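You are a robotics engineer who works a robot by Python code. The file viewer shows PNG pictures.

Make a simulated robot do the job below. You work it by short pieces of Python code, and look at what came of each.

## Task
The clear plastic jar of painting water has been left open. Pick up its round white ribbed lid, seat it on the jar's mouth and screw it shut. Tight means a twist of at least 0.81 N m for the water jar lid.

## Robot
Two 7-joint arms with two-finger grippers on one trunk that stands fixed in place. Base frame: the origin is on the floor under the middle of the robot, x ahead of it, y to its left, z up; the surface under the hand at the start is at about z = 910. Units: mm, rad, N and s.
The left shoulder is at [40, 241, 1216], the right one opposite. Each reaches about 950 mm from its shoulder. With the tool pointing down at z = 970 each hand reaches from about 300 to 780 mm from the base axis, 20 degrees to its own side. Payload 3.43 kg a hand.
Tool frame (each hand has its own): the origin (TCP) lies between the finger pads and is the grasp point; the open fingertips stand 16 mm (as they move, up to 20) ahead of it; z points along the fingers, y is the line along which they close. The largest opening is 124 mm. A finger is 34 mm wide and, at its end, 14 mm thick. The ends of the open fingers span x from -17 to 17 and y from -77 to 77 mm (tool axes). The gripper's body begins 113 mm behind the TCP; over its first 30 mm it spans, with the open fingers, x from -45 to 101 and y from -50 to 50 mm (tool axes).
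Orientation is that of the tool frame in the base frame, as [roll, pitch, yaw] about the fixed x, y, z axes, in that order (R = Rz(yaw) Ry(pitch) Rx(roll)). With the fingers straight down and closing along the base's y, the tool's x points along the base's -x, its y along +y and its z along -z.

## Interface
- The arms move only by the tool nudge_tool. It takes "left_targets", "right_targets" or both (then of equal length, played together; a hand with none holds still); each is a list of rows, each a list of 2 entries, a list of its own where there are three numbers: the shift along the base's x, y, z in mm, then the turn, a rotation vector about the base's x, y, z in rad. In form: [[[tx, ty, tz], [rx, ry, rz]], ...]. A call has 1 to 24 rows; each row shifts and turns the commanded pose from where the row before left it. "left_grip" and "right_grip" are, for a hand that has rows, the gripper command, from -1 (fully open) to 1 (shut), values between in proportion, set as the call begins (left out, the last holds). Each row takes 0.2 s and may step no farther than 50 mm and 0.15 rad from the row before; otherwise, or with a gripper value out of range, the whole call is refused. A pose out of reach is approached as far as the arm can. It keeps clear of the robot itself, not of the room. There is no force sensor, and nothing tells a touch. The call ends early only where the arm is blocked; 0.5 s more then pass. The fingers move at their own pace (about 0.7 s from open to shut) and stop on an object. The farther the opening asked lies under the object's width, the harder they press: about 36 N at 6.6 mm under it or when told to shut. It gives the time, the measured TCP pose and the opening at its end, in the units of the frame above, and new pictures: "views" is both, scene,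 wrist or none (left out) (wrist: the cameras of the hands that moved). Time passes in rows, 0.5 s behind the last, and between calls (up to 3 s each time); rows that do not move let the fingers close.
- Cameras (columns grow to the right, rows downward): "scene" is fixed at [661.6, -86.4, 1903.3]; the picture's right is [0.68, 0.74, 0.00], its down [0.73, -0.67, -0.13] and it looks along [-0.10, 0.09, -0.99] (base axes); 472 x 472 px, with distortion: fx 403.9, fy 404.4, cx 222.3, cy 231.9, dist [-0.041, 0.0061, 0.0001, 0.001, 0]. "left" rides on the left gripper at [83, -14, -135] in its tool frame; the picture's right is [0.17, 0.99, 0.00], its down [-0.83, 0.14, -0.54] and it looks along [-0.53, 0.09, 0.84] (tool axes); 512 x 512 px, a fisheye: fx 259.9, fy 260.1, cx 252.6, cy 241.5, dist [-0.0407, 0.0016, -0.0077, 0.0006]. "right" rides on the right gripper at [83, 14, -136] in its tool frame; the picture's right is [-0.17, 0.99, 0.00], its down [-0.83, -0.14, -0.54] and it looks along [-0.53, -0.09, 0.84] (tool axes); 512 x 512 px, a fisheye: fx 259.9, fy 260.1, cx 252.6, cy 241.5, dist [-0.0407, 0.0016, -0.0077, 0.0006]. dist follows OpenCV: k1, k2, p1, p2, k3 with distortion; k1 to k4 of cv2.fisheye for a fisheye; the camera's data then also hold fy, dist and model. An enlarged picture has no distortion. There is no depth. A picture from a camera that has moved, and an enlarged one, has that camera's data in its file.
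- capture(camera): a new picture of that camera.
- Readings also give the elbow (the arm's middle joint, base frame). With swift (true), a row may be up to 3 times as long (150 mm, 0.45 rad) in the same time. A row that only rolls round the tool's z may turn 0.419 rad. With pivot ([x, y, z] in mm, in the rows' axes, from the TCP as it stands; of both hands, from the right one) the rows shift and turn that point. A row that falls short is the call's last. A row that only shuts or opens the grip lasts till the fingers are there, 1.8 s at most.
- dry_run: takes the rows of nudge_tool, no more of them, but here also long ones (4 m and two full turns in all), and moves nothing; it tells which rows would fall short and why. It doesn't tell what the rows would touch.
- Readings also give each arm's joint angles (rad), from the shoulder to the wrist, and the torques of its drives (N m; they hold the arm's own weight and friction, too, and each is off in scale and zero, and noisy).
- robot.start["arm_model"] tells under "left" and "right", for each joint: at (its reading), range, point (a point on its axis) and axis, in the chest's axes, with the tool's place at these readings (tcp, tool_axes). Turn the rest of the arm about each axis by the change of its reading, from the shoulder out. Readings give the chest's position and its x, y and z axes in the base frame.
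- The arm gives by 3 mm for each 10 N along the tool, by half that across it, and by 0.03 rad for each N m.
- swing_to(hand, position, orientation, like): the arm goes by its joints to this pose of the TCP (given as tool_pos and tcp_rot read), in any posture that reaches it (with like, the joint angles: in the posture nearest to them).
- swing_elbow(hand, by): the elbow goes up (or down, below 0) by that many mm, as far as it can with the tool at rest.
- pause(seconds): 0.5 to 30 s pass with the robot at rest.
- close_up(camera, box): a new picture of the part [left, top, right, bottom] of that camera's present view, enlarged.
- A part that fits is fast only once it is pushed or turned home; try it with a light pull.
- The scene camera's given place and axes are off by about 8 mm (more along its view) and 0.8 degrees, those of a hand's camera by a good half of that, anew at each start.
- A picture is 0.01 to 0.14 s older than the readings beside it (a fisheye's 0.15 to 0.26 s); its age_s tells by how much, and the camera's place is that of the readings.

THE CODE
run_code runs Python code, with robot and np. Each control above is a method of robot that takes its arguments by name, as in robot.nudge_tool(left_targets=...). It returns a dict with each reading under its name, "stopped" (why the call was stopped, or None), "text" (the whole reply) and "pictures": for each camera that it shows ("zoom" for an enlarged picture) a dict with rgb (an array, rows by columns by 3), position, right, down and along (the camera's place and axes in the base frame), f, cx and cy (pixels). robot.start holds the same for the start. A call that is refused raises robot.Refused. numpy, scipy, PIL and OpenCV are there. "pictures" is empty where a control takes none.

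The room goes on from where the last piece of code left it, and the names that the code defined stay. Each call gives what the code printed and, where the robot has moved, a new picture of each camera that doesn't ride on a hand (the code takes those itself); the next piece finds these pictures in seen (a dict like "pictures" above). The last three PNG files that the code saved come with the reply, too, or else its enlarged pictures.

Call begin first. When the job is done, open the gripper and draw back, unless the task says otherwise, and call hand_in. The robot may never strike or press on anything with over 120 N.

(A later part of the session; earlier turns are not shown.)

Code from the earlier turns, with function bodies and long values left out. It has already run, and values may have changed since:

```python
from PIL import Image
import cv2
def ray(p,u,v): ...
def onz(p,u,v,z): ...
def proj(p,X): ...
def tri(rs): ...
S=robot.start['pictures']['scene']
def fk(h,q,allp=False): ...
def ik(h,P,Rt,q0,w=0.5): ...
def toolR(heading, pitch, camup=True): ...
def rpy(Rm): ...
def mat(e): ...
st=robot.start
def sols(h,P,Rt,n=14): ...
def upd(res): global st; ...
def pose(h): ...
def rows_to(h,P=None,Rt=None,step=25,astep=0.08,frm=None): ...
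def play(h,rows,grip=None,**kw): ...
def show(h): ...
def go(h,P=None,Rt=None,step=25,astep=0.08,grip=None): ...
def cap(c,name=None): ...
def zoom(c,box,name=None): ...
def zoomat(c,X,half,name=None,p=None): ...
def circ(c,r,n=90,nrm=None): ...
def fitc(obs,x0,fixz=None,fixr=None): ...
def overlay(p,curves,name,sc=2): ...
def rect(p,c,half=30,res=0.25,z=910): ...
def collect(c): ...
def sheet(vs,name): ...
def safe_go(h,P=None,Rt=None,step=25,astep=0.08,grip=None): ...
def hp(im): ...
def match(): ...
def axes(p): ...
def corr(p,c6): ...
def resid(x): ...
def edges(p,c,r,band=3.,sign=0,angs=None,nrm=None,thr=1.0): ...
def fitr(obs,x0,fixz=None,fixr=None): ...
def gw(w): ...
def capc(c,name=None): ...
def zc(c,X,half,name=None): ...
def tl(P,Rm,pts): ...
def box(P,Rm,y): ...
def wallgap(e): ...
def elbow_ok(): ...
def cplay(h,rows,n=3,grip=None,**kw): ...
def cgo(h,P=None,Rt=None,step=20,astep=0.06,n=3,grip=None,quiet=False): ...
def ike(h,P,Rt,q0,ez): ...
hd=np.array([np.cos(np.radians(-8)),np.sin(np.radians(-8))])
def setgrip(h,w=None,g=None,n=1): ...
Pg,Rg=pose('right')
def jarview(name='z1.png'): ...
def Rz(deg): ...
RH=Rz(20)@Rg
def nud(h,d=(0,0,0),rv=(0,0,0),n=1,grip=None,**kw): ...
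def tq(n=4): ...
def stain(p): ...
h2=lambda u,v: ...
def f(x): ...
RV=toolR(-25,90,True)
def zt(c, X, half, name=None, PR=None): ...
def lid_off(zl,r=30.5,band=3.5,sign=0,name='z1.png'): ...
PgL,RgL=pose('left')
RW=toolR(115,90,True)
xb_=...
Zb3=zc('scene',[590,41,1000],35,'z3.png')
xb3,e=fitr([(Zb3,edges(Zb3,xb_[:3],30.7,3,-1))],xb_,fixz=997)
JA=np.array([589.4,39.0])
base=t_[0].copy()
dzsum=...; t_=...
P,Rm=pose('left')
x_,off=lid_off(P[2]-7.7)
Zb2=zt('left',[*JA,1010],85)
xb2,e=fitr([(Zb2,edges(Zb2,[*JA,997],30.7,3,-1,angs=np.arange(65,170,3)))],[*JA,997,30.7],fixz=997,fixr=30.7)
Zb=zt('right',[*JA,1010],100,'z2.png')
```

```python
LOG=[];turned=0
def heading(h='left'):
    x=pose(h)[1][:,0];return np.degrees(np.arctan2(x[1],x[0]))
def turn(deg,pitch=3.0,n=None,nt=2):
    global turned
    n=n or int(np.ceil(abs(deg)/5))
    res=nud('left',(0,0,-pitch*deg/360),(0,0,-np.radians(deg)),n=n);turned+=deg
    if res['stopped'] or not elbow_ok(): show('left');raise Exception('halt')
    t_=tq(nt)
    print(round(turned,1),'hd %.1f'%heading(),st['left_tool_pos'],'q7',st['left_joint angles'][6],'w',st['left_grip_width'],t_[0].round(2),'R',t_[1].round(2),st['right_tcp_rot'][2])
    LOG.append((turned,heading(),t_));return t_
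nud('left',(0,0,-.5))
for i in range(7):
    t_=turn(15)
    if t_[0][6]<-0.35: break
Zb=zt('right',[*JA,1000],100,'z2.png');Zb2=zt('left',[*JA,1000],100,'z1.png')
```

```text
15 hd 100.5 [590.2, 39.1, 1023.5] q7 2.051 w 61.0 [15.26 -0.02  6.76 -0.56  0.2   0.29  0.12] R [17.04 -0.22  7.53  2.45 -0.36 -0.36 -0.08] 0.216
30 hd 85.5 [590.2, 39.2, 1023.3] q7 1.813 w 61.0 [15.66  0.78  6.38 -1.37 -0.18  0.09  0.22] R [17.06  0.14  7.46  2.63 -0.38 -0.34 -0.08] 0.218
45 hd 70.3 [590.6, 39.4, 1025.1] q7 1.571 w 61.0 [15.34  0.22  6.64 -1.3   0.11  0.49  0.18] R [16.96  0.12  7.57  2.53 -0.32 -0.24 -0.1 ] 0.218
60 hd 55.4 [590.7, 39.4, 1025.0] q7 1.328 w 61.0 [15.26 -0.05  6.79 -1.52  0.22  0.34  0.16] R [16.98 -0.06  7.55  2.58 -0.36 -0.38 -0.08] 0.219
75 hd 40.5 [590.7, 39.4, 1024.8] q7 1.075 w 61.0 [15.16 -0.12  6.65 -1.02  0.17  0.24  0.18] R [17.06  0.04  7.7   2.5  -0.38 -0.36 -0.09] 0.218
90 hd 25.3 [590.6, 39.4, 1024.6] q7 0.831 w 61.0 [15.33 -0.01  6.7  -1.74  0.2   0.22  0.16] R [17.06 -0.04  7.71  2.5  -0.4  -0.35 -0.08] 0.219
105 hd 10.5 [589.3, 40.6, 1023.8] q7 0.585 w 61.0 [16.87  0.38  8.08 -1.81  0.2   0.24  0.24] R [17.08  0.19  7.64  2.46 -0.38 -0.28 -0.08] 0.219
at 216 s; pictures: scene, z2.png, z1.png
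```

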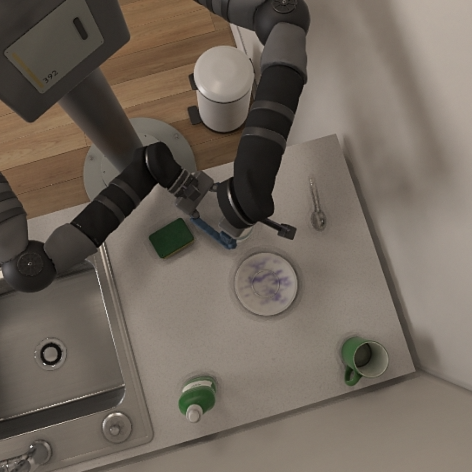

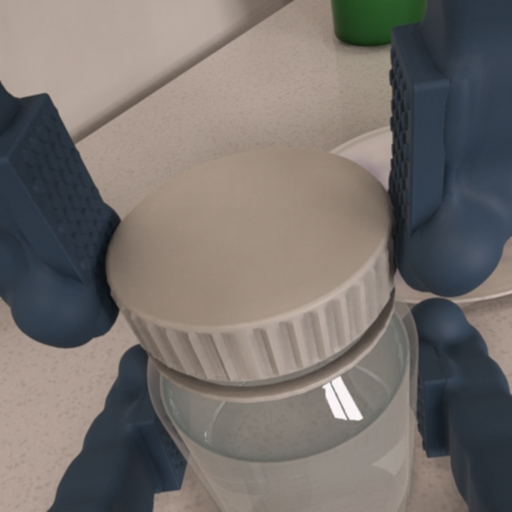

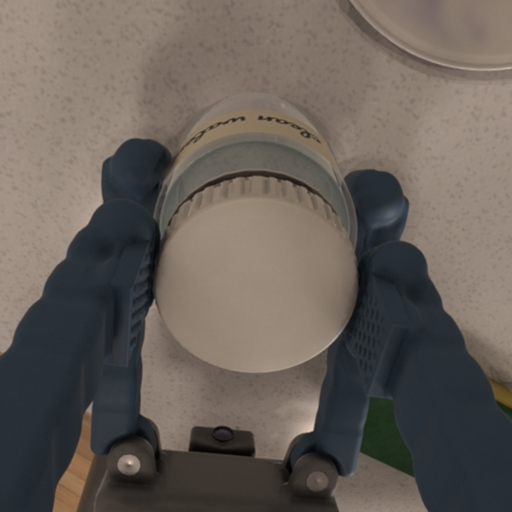

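```python
GAPBOX=[175,90,315,230]
G0=zoom('right',GAPBOX)
nud('left',(0,0,-1.0))
for i in range(9):
    t_=turn(15,pitch=4)
    if t_[0][6]<-0.25: break
    if t_[0][0]>16.0: nud('left',(0,0,-.5))
G1=zoom('right',GAPBOX)
Image.fromarray(np.hstack([G0['rgb'],G1['rgb']])).save('z1.png')
Zb2=zt('left',[*JA,1000],130,'z2.png');show('left')
```

```text
120 hd -4.9 [589.3, 40.6, 1023.6] q7 0.33 w 61.0 [15.36 -0.34  7.04 -1.61  0.22  0.26  0.18] R [16.96 -0.14  7.64  2.54 -0.36 -0.36 -0.11] 0.218
135 hd -19.8 [589.3, 40.6, 1023.4] q7 0.082 w 61.0 [15.24 -0.15  7.26 -1.87  0.29  0.24  0.22] R [17.05  0.15  7.67  2.55 -0.4  -0.3  -0.11] 0.218
150 hd -34.7 [589.3, 40.6, 1023.3] q7 -0.166 w 61.0 [14.2  -0.21  6.25 -2.08  0.3   0.28  0.12] R [16.99 -0.05  7.7   2.51 -0.38 -0.33 -0.08] 0.218
165 hd -49.7 [588.6, 38.5, 1023.1] q7 -0.424 w 61.0 [14.52 -0.12  6.65 -1.77  0.3   0.18  0.14] R [17.13 -0.01  7.8   2.55 -0.4  -0.32 -0.11] 0.218
180 hd -64.6 [588.6, 38.6, 1022.9] q7 -0.674 w 61.0 [14.5  -0.49  6.33 -2.02  0.3   0.24  0.19] R [17.16 -0.09  7.5   2.7  -0.38 -0.29 -0.08] 0.218
195 hd -79.8 [588.7, 38.6, 1022.7] q7 -0.929 w 61.0 [14.2  -0.44  6.14 -1.86  0.32  0.27  0.17] R [17.21  0.04  7.74  2.68 -0.45 -0.29 -0.08] 0.218
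210 hd -94.5 [588.7, 38.6, 1022.6] q7 -1.18 w 61.0 [14.32 -0.38  6.12 -1.93  0.26  0.17  0.2 ] R [17.2  -0.06  7.82  2.56 -0.42 -0.16 -0.1 ] 0.218
225 hd -109.8 [589.5, 39.1, 1022.3] q7 -1.44 w 61.0 [14.18 -0.94  6.04 -2.27  0.34  0.3   0.17] R [17.08 -0.1   7.82  2.52 -0.46 -0.28 -0.09] 0.218
240 hd -124.5 [589.6, 39.1, 1022.1] q7 -1.693 w 61.0 [14.22 -0.15  5.96 -2.15  0.23  0.24  0.16] R [16.96 -0.    7.77  2.6  -0.43 -0.34 -0.08] 0.219
left t 234.6 [ 589.6   39.1 1022.1] [-3.139  0.003 -2.173] w 61.0 
  q [ 1.798  0.269 -1.784  1.337 -1.878  1.782 -1.693] elb [395.7, 308.3, 1290.6] 
  tq [14.18, 0.0, 5.94, -2.25, 0.19, 0.23, 0.15]
at 235 s; pictures: scene, z1.png, z2.png
```

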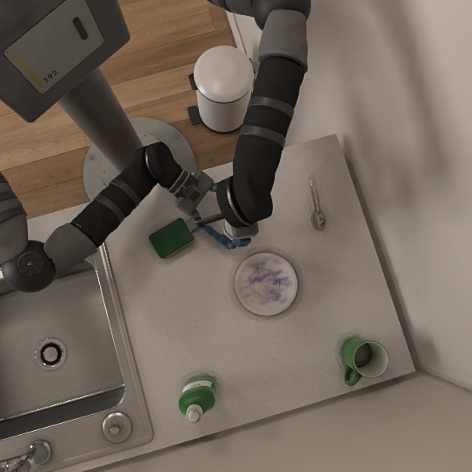

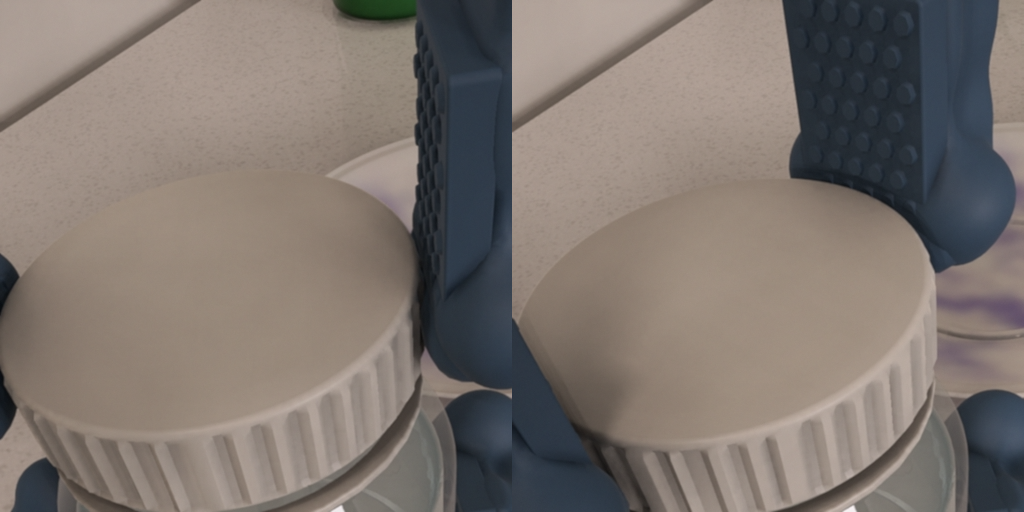

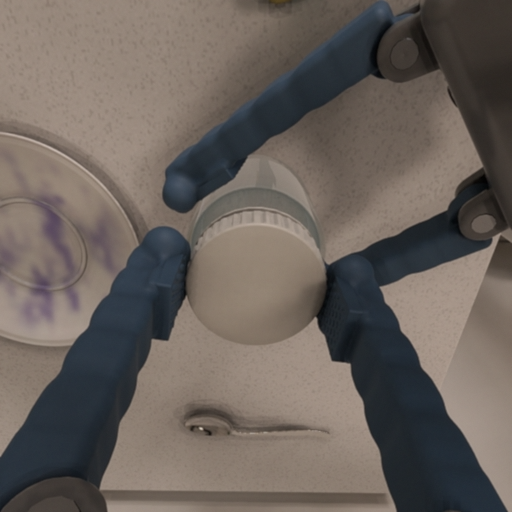

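```python
setgrip('left',72)
cplay('left',[[[0,0,0],[0,0,np.radians(180/24)]]]*24,n=6)
t_=tq(4);show('left');print(heading(),t_)
P,Rm=pose('left')
x_,off=lid_off(1014.3)
Zb=zt('right',[*JA,1000],100,'z2.png')
```

```text
left width 71.5 [589.0, 40.4, 1020.9]
left t 244.3 [ 589.    40.5 1020.2] [3.138 0.003 0.964] w 71.5 
  q [ 1.607  0.286 -1.487  1.344 -2.246  2.051  1.335] elb [402.1, 314.7, 1231.2] 
  tq [16.91, 0.39, 8.38, -1.32, 0.08, 0.1, 0.27]
55.23313145061136 [[16.87   0.1    7.822 -1.558  0.038  0.105  0.253]
 [16.965 -0.095  7.61   2.553 -0.385 -0.275 -0.062]]
lid [ 588.677   39.314 1014.3     30.815] 0.21 off axis [-0.33  -1.159] tool [-1.14   0.39   5.905]
at 244 s; pictures: scene, z1.png, z2.png
```

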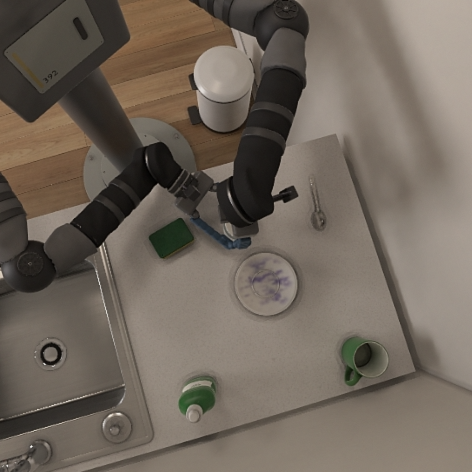

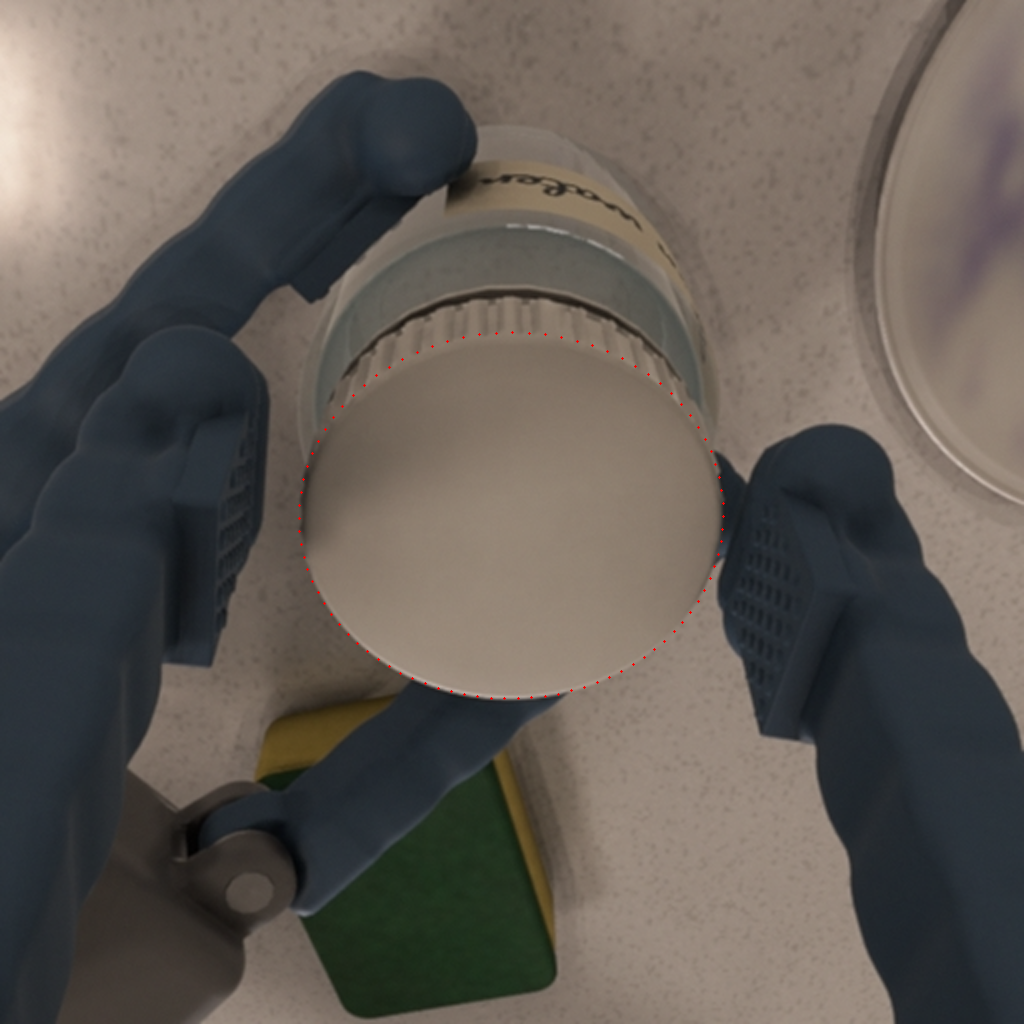

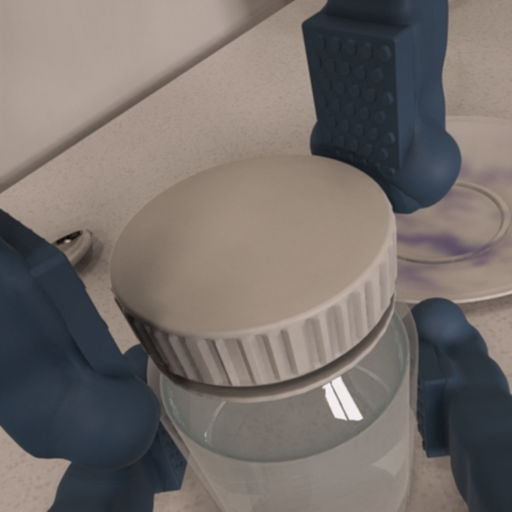

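```python
nud('left',(0,-0.7,0))
setgrip('left',65);setgrip('left',g=1,n=4)
t_=tq(3);print(t_)
nud('left',(0,0,-.5))
for i in range(16):
    t_=turn(10,pitch=3.5)
    if t_[0][6]<-0.05: break
Zb=zt('right',[*JA,1000],100,'z2.png');Zb2=zt('left',[*JA,1000],100,'z1.png')
```

```text
left width 64.8 [587.0, 39.0, 1020.7]
left width 61.4 [587.3, 38.9, 1020.7]
[[16.41  -0.03   7.833 -1.3    0.097  0.263  0.277]
 [16.9    0.07   7.63   2.483 -0.357 -0.297 -0.05 ]]
250 hd 46.1 [587.3, 38.8, 1020.6] q7 1.187 w 61.4 [15.4  -0.29  6.7  -1.2   0.22  0.04 -0.27] R [16.92 -0.72  7.6   2.74 -0.48 -0.22 -0.17] 0.207
at 250 s; pictures: scene, z2.png, z1.png
```

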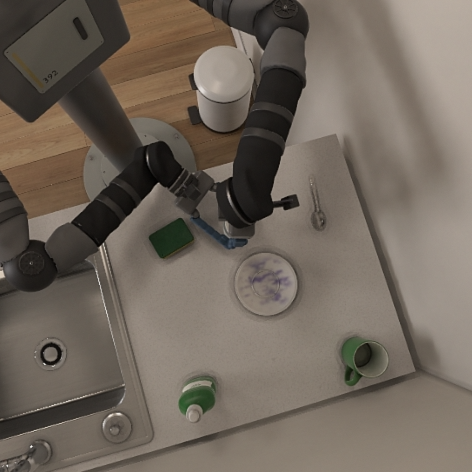

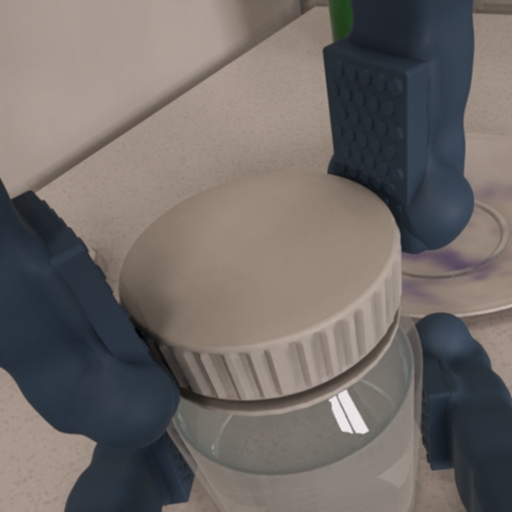

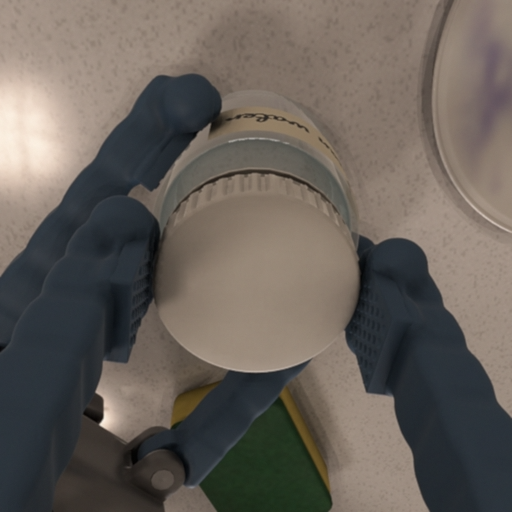

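```python
for i in range(8):
    t_=turn(2.5,pitch=3.0,nt=4)
    print('   twist by drive %.2f'%(0.25-t_[0][6]),' left lag %.3f rad'%np.radians(heading()-(55.3-(turned-240))),' right give %.3f rad'%(0.218-st['right_tcp_rot'][2]))
    if 0.25-t_[0][6]>1.15: break
Zb=zt('right',[*JA,1000],100,'z2.png');Zb2=zt('left',[*JA,1000],100,'z1.png')
```

```text
252.5 hd 43.8 [587.2, 38.8, 1020.6] q7 1.15 w 61.4 [15.64 -0.77  7.11 -0.98  0.2   0.02 -0.44] R [17.15 -0.47  7.61  3.05 -0.52 -0.01 -0.2 ] 0.206
   twist by drive 0.70  left lag 0.017 rad  right give 0.012 rad
255.0 hd 41.5 [587.2, 38.7, 1020.6] q7 1.103 w 61.4 [15.65 -0.15  6.93 -1.33 -0.04 -0.23 -0.46] R [16.62 -0.7   7.59  3.46 -0.45 -0.01 -0.14] 0.211
   twist by drive 0.71  left lag 0.022 rad  right give 0.007 rad
257.5 hd 39.2 [587.2, 38.6, 1020.5] q7 1.065 w 61.4 [15.84 -0.66  6.8  -1.    0.04 -0.28 -0.67] R [16.74 -0.82  7.51  3.5  -0.46 -0.02 -0.19] 0.205
   twist by drive 0.92  left lag 0.025 rad  right give 0.013 rad
260.0 hd 36.9 [587.2, 38.6, 1020.5] q7 1.026 w 61.4 [15.42 -0.48  6.89 -1.01  0.12 -0.24 -0.81] R [16.7  -0.82  7.42  3.48 -0.49  0.02 -0.21] 0.204
   twist by drive 1.06  left lag 0.028 rad  right give 0.014 rad
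262.5 hd 34.7 [587.3, 38.7, 1020.5] q7 0.988 w 61.4 [15.64  0.31  6.4  -1.5  -0.26 -0.45 -0.95] R [16.46 -0.77  7.18  3.59 -0.44  0.04 -0.24] 0.199
   twist by drive 1.20  left lag 0.033 rad  right give 0.019 rad
at 263 s; pictures: scene, z2.png, z1.png
```

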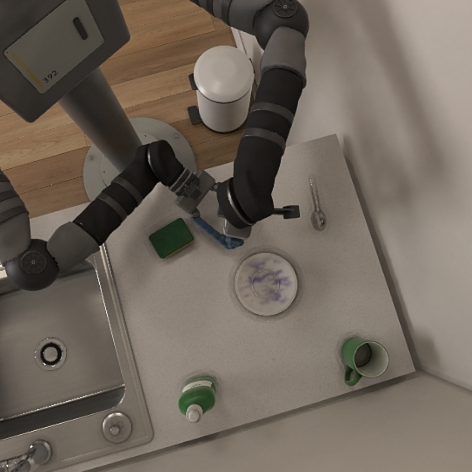

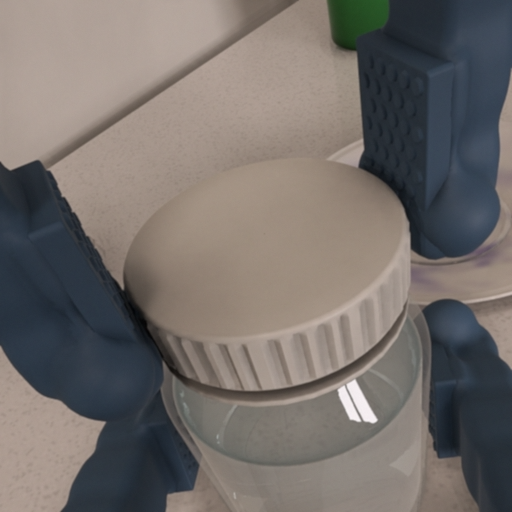

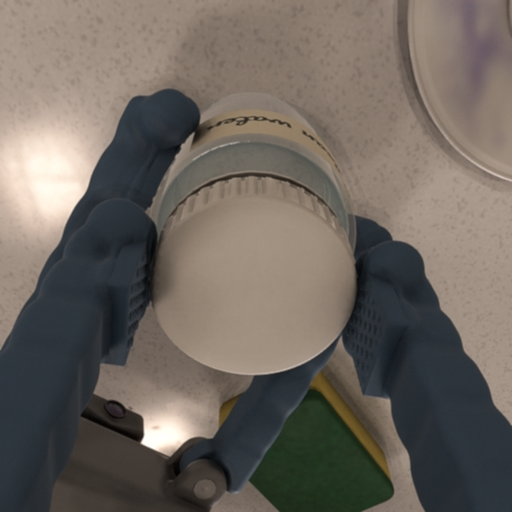

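```python
setgrip('left',70);t_=tq(3);print(t_,heading())
setgrip('left',64);setgrip('left',g=1,n=4)
t0_=tq(3);print(t0_);Ga=zoom('right',[175,110,325,260])
nud('left',(0,0,2.5),n=2);t1_=tq(3);print(t1_,st['left_tool_pos'],st['right_tool_pos']);Gb=zoom('right',[175,110,325,260])
nud('left',(0,0,-2.5),n=2)
setgrip('left',76)
Image.fromarray(np.hstack([Ga['rgb'],Gb['rgb']])).save('z1.png')
```

```text
left width 69.6 [588.1, 37.7, 1018.9]
[[16.887 -0.223  7.717 -1.933  0.097  0.133  0.267]
 [16.853  0.833  7.243  2.367 -0.19  -0.4   -0.027]] 32.65859432245693
left width 63.5 [588.1, 37.7, 1019.4]
left width 61.3 [588.3, 37.7, 1019.4]
[[16.5    0.18   8.187 -1.67   0.02  -0.127  0.287]
 [16.637 -0.09   7.423  2.7   -0.193 -0.26  -0.03 ]]
[[19.543  0.16   9.953 -1.823 -0.067  0.17   0.253]
 [16.067  0.66   6.837  2.857  0.023 -0.18  -0.027]] [588.6, 39.0, 1020.0] [591.5, 38.4, 957.4]
left width 75.7 [588.6, 38.9, 1019.8]
at 272 s; pictures: scene, z1.png
```

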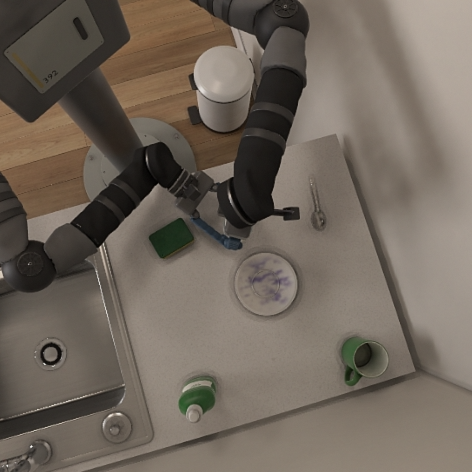

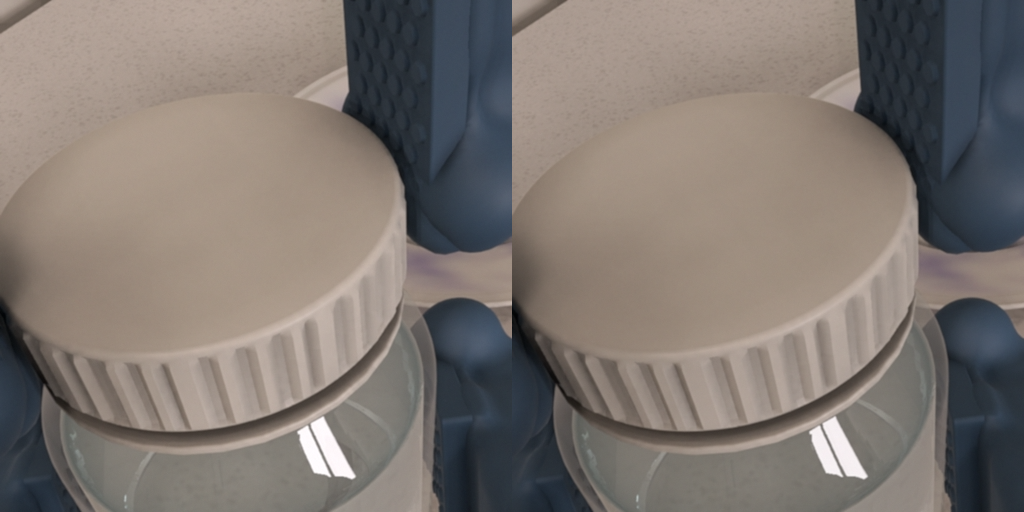

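```python
P,Rm=pose('left')
cgo('left',P+[0,0,45],None,step=10,n=5)
cgo('left',[620,160,1150],toolR(20,90,True),step=18,n=3,grip=-1)
upd(robot.pause(seconds=.5))
Zb=zt('right',[*JA,995],105)
xt=np.array([*JA,1014,30.5])
for b_ in (3,1.5): xt,e=fitr([(Zb,edges(Zb,xt[:3],xt[3],b_,0))],xt,fixr=30.5)
print('lid top',xt,e)
overlay(Zb,[circ(xt[:3],30.5),circ(xt[:3]-[0,0,14],30.5)],'z1.png')
Zs=zc('scene',[*JA,990],35,'z2.png')
Zq=zt('left',[*JA,980],70,'z3.png')
```

```text
left t 273.7 [ 590.    39.2 1064.1] [3.14  0.007 0.57 ] w 75.7 
  q [ 1.709  0.271 -1.522  1.304 -2.162  2.08   0.909] elb [394.5, 311.5, 1267.0] 
  tq [16.72, -0.21, 7.7, -2.08, 0.15, 0.18, 0.24]
left t 277.2 [ 619.3  159.2 1149.4] [-3.14   0.002  0.353] w 123.9 
  q [ 1.909  0.435 -1.642  1.203 -2.07   2.175  0.372] elb [364.8, 366.9, 1327.8] 
  tq [16.3, -1.51, 6.73, -2.84, 0.08, 0.18, 0.2]
lid top [ 589.98    38.964 1014.228   30.5  ] 0.52
at 278 s; pictures: scene, z1.png, z2.png, z3.png
```

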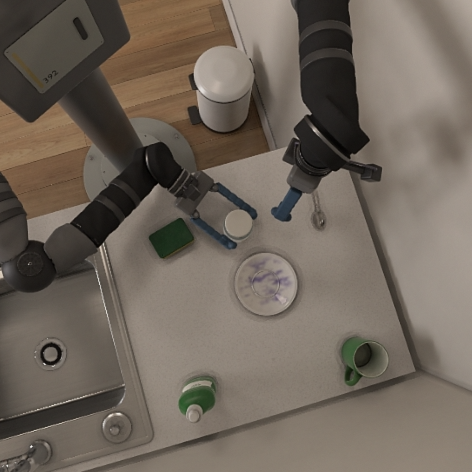

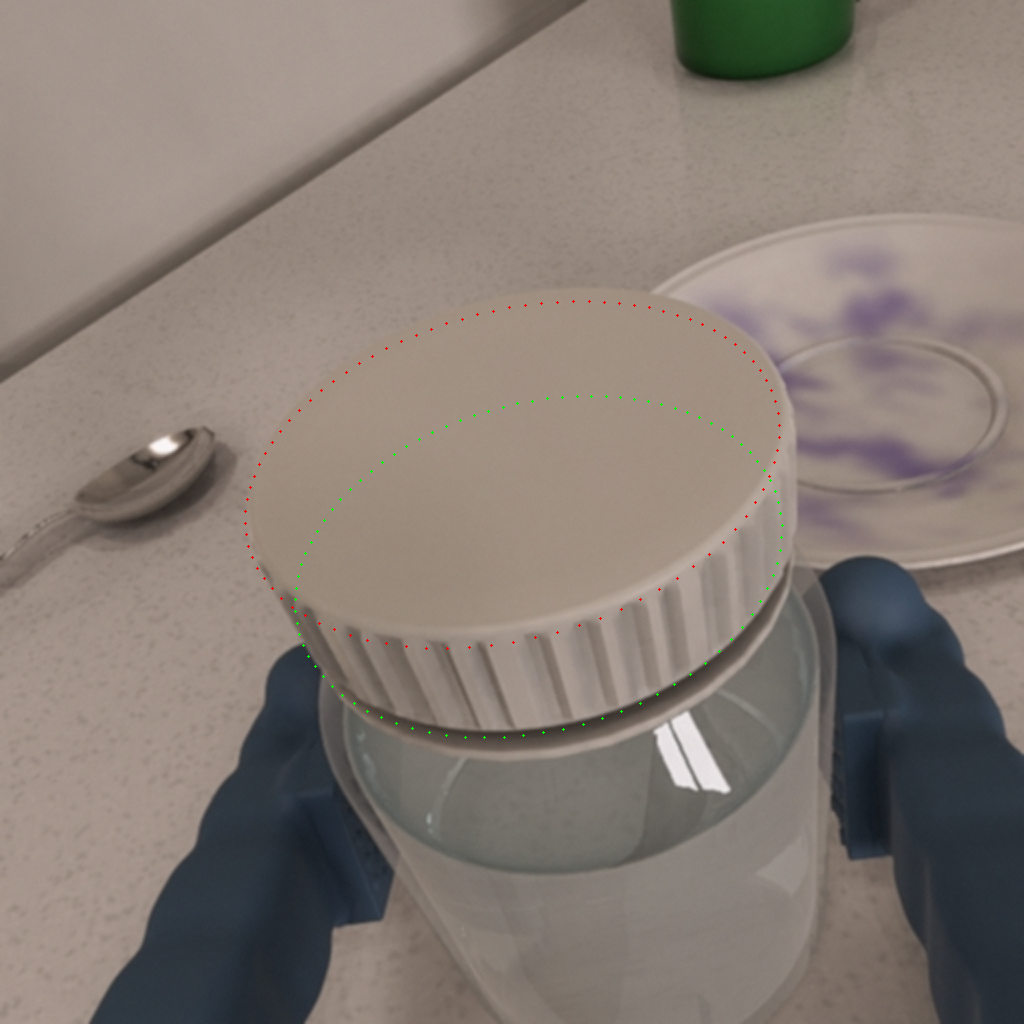

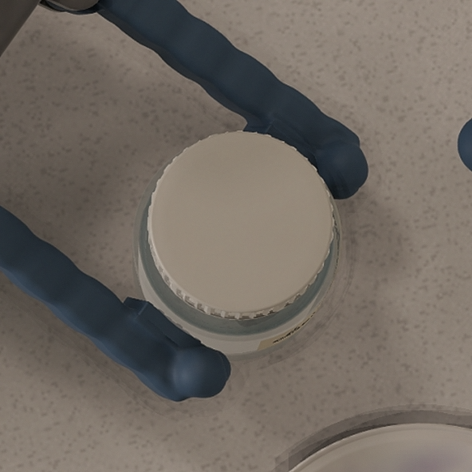

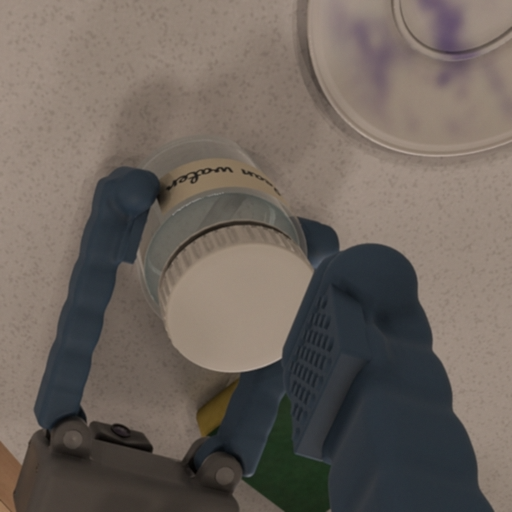

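```python
cgo('right',[590,40,998],RH,step=8,n=6)
cgo('right',[660,-90,998],Rz(6)@Rg,step=12,n=4)
cgo('right',[770,-120,998],Rg,step=12,n=4)
JB=np.array([894,-116.])
cgo('right',[*JB,990],Rg,step=12,n=4)
cgo('right',[*JB,962],Rg,step=6,n=5)
t_=tq(3);base=t_[1].copy();print(base)
for i in range(8):
    nud('right',(0,0,-1.5));t_=tq(2);print(st['right_tool_pos'],t_[1])
    if base[0]-t_[1][0]>1.8: break
cap('right','r.png')
```

```text
right t 279.3 [588.2  41.9 994.9] [ 3.139 -1.217  0.205] w 68.1 
  q [ 1.475  0.312 -1.881  2.03   0.649 -1.772 -0.782] elb [395.1, -323.7, 1171.3] 
  tq [20.59, -0.56, 10.62, 2.82, -1.63, -1.23, -0.04]
right t 284.1 [660.1 -89.  998.7] [-3.119 -1.224 -0.05 ] w 68.1 
  q [ 1.51   0.515 -1.89   1.96   0.646 -1.7   -0.78 ] elb [371.6, -394.0, 1184.9] 
  tq [21.65, 0.56, 10.23, 1.47, -1.77, -1.09, -0.14]
right t 289.0 [ 771.  -120.7  995.5] [-3.141 -1.225 -0.14 ] w 68.1 
  q [ 1.529  0.415 -1.894  1.553  0.625 -1.424 -0.918] elb [385.6, -360.6, 1192.1] 
  tq [25.15, 0.19, 10.39, 1.07, -1.67, -0.89, -0.16]
right t 292.5 [ 892.1 -115.6  989.7] [-3.141 -1.225 -0.14 ] w 68.1 
  q [ 1.492  0.147 -1.93   0.869  0.595 -0.927 -1.196] elb [405.0, -268.3, 1174.0] 
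  tq [28.26, -0.23, 7.15, -1.44, -1.31, -0.49, -0.07]
right t 294.0 [ 896.2 -115.8  963.1] [ 3.135 -1.213 -0.134] w 68.1 
  q [ 1.447  0.115 -1.936  0.789  0.567 -0.876 -1.199] elb [401.9, -253.7, 1161.1] 
  tq [28.15, -0.57, 6.87, -1.56, -1.08, -0.7, -0.12]
[28.92   0.043  6.55  -1.297 -1.19  -0.623 -0.103]
[898.1, -116.9, 961.4] [28.87   0.24   6.505 -1.33  -1.155 -0.6   -0.11 ]
[895.9, -116.8, 959.4] [28.875 -0.39   6.485 -1.24  -1.19  -0.625 -0.09 ]
[896.3, -116.3, 959.5] [28.96  -0.675  6.71  -1.145 -1.13  -0.615 -0.09 ]
[895.7, -117.5, 957.2] [28.925 -0.445  6.495 -1.345 -1.155 -0.63  -0.085]
[897.1, -116.6, 956.1] [26.825 -0.28   6.105 -0.915 -0.86  -0.465 -0.05 ]
at 303 s; pictures: scene, r.png
```

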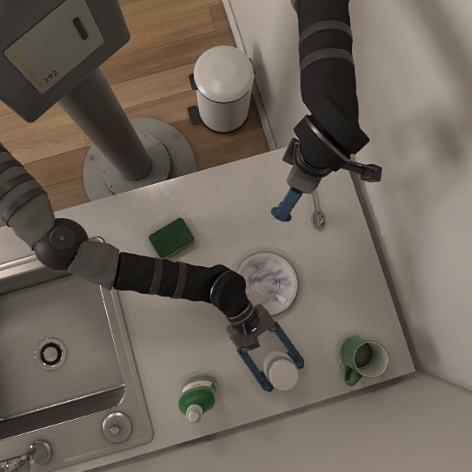

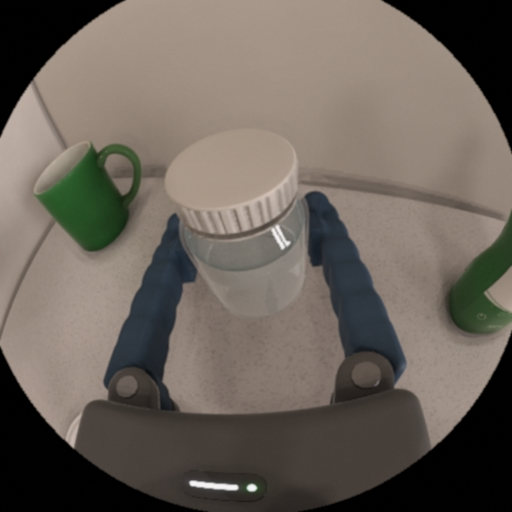

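```python
nud('right',(0,0,-.5))
setgrip('right',76);setgrip('right',108)
P,Rm=pose('right')
cgo('right',P-np.r_[45*hd,-8],None,step=10,n=5)
cgo('right',P-np.r_[100*hd,-35],None,step=14,n=4)
setgrip('right',g=-1)
upd(robot.pause(seconds=.5))
Ze=zc('right',[896,-116,970],70,'z1.png')
cgo('right',[690,-150,1090],None,step=18,n=3)
upd(robot.pause(seconds=2))
Se=cap('scene')
Ae=zc('scene',[896,-116,990],40,'z2.png')
xe=np.array([896,-116,1014.5,30.5])
for b_ in (4,1.5): xe,e=fitr([(Ae,edges(Ae,xe[:3],xe[3],b_,-1))],xe,fixz=1014.5)
print('lid',xe,e,'from first place',np.hypot(*(xe[:2]-[882,-104])).round(1),'from shifted place',np.hypot(*(xe[:2]-[919,-140])).round(1))
Image.fromarray(np.hstack([S['rgb'],Se['rgb'],np.clip(cv2.absdiff(S['rgb'],Se['rgb']).astype(int)*4,0,255).astype(np.uint8)])).save('z3.png')
```

```text
right width 76.8 [896.4, -116.8, 957.2]
right width 108.1 [896.4, -116.9, 957.2]
right t 306.6 [ 851.7 -109.7  963.1] [ 3.134 -1.214 -0.133] w 108.1 
  q [ 1.477  0.229 -1.93   1.101  0.562 -1.1   -1.054] elb [401.2, -297.4, 1167.7] 
  tq [25.33, 0.34, 7.86, -0.12, -0.87, -0.62, -0.05]
right t 308.6 [ 797.2 -103.5  992.6] [ 3.136 -1.216 -0.136] w 108.1 
  q [ 1.527  0.335 -1.899  1.412  0.637 -1.344 -0.967] elb [397.5, -333.0, 1189.7] 
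  tq [24.09, 0.19, 9.61, 0.59, -0.87, -0.72, -0.09]
right width 123.8 [797.2, -103.4, 992.7]
right t 312.9 [ 689.4 -151.6 1090.1] [ 3.139 -1.213 -0.134] w 123.8 
  q [ 1.681  0.616 -1.82   1.962  0.86  -1.689 -0.899] elb [356.5, -431.0, 1245.4] 
  tq [20.27, -0.22, 9.83, 0.59, -0.97, -0.73, -0.07]
lid [ 892.996 -116.441 1014.5     31.225] 0.26 from first place 16.6 from shifted place 35.1
at 315 s; pictures: scene, z1.png, z2.png, z3.png
```

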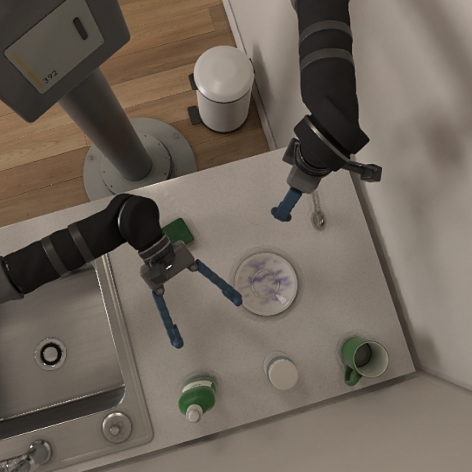

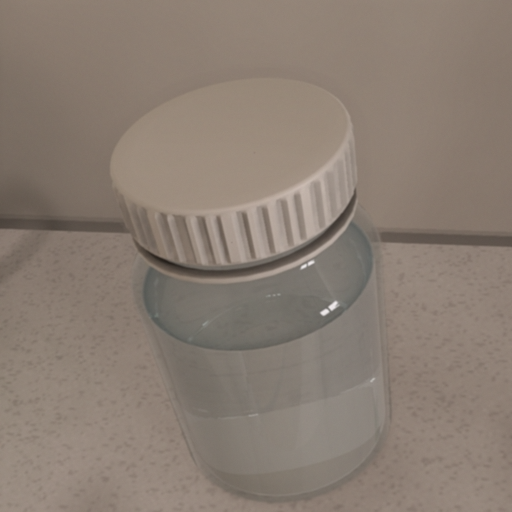

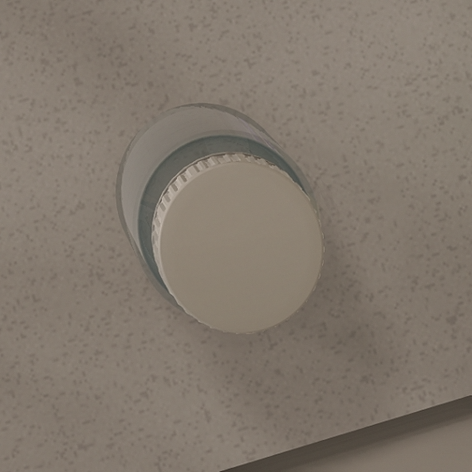

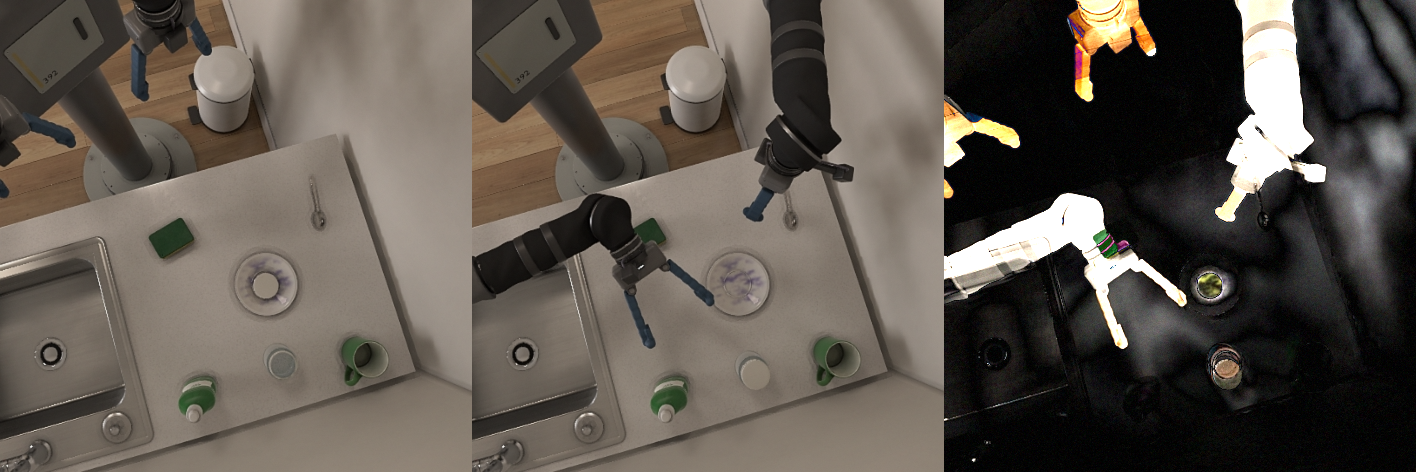

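Request:
hand_in()

```text
Handed in.
```

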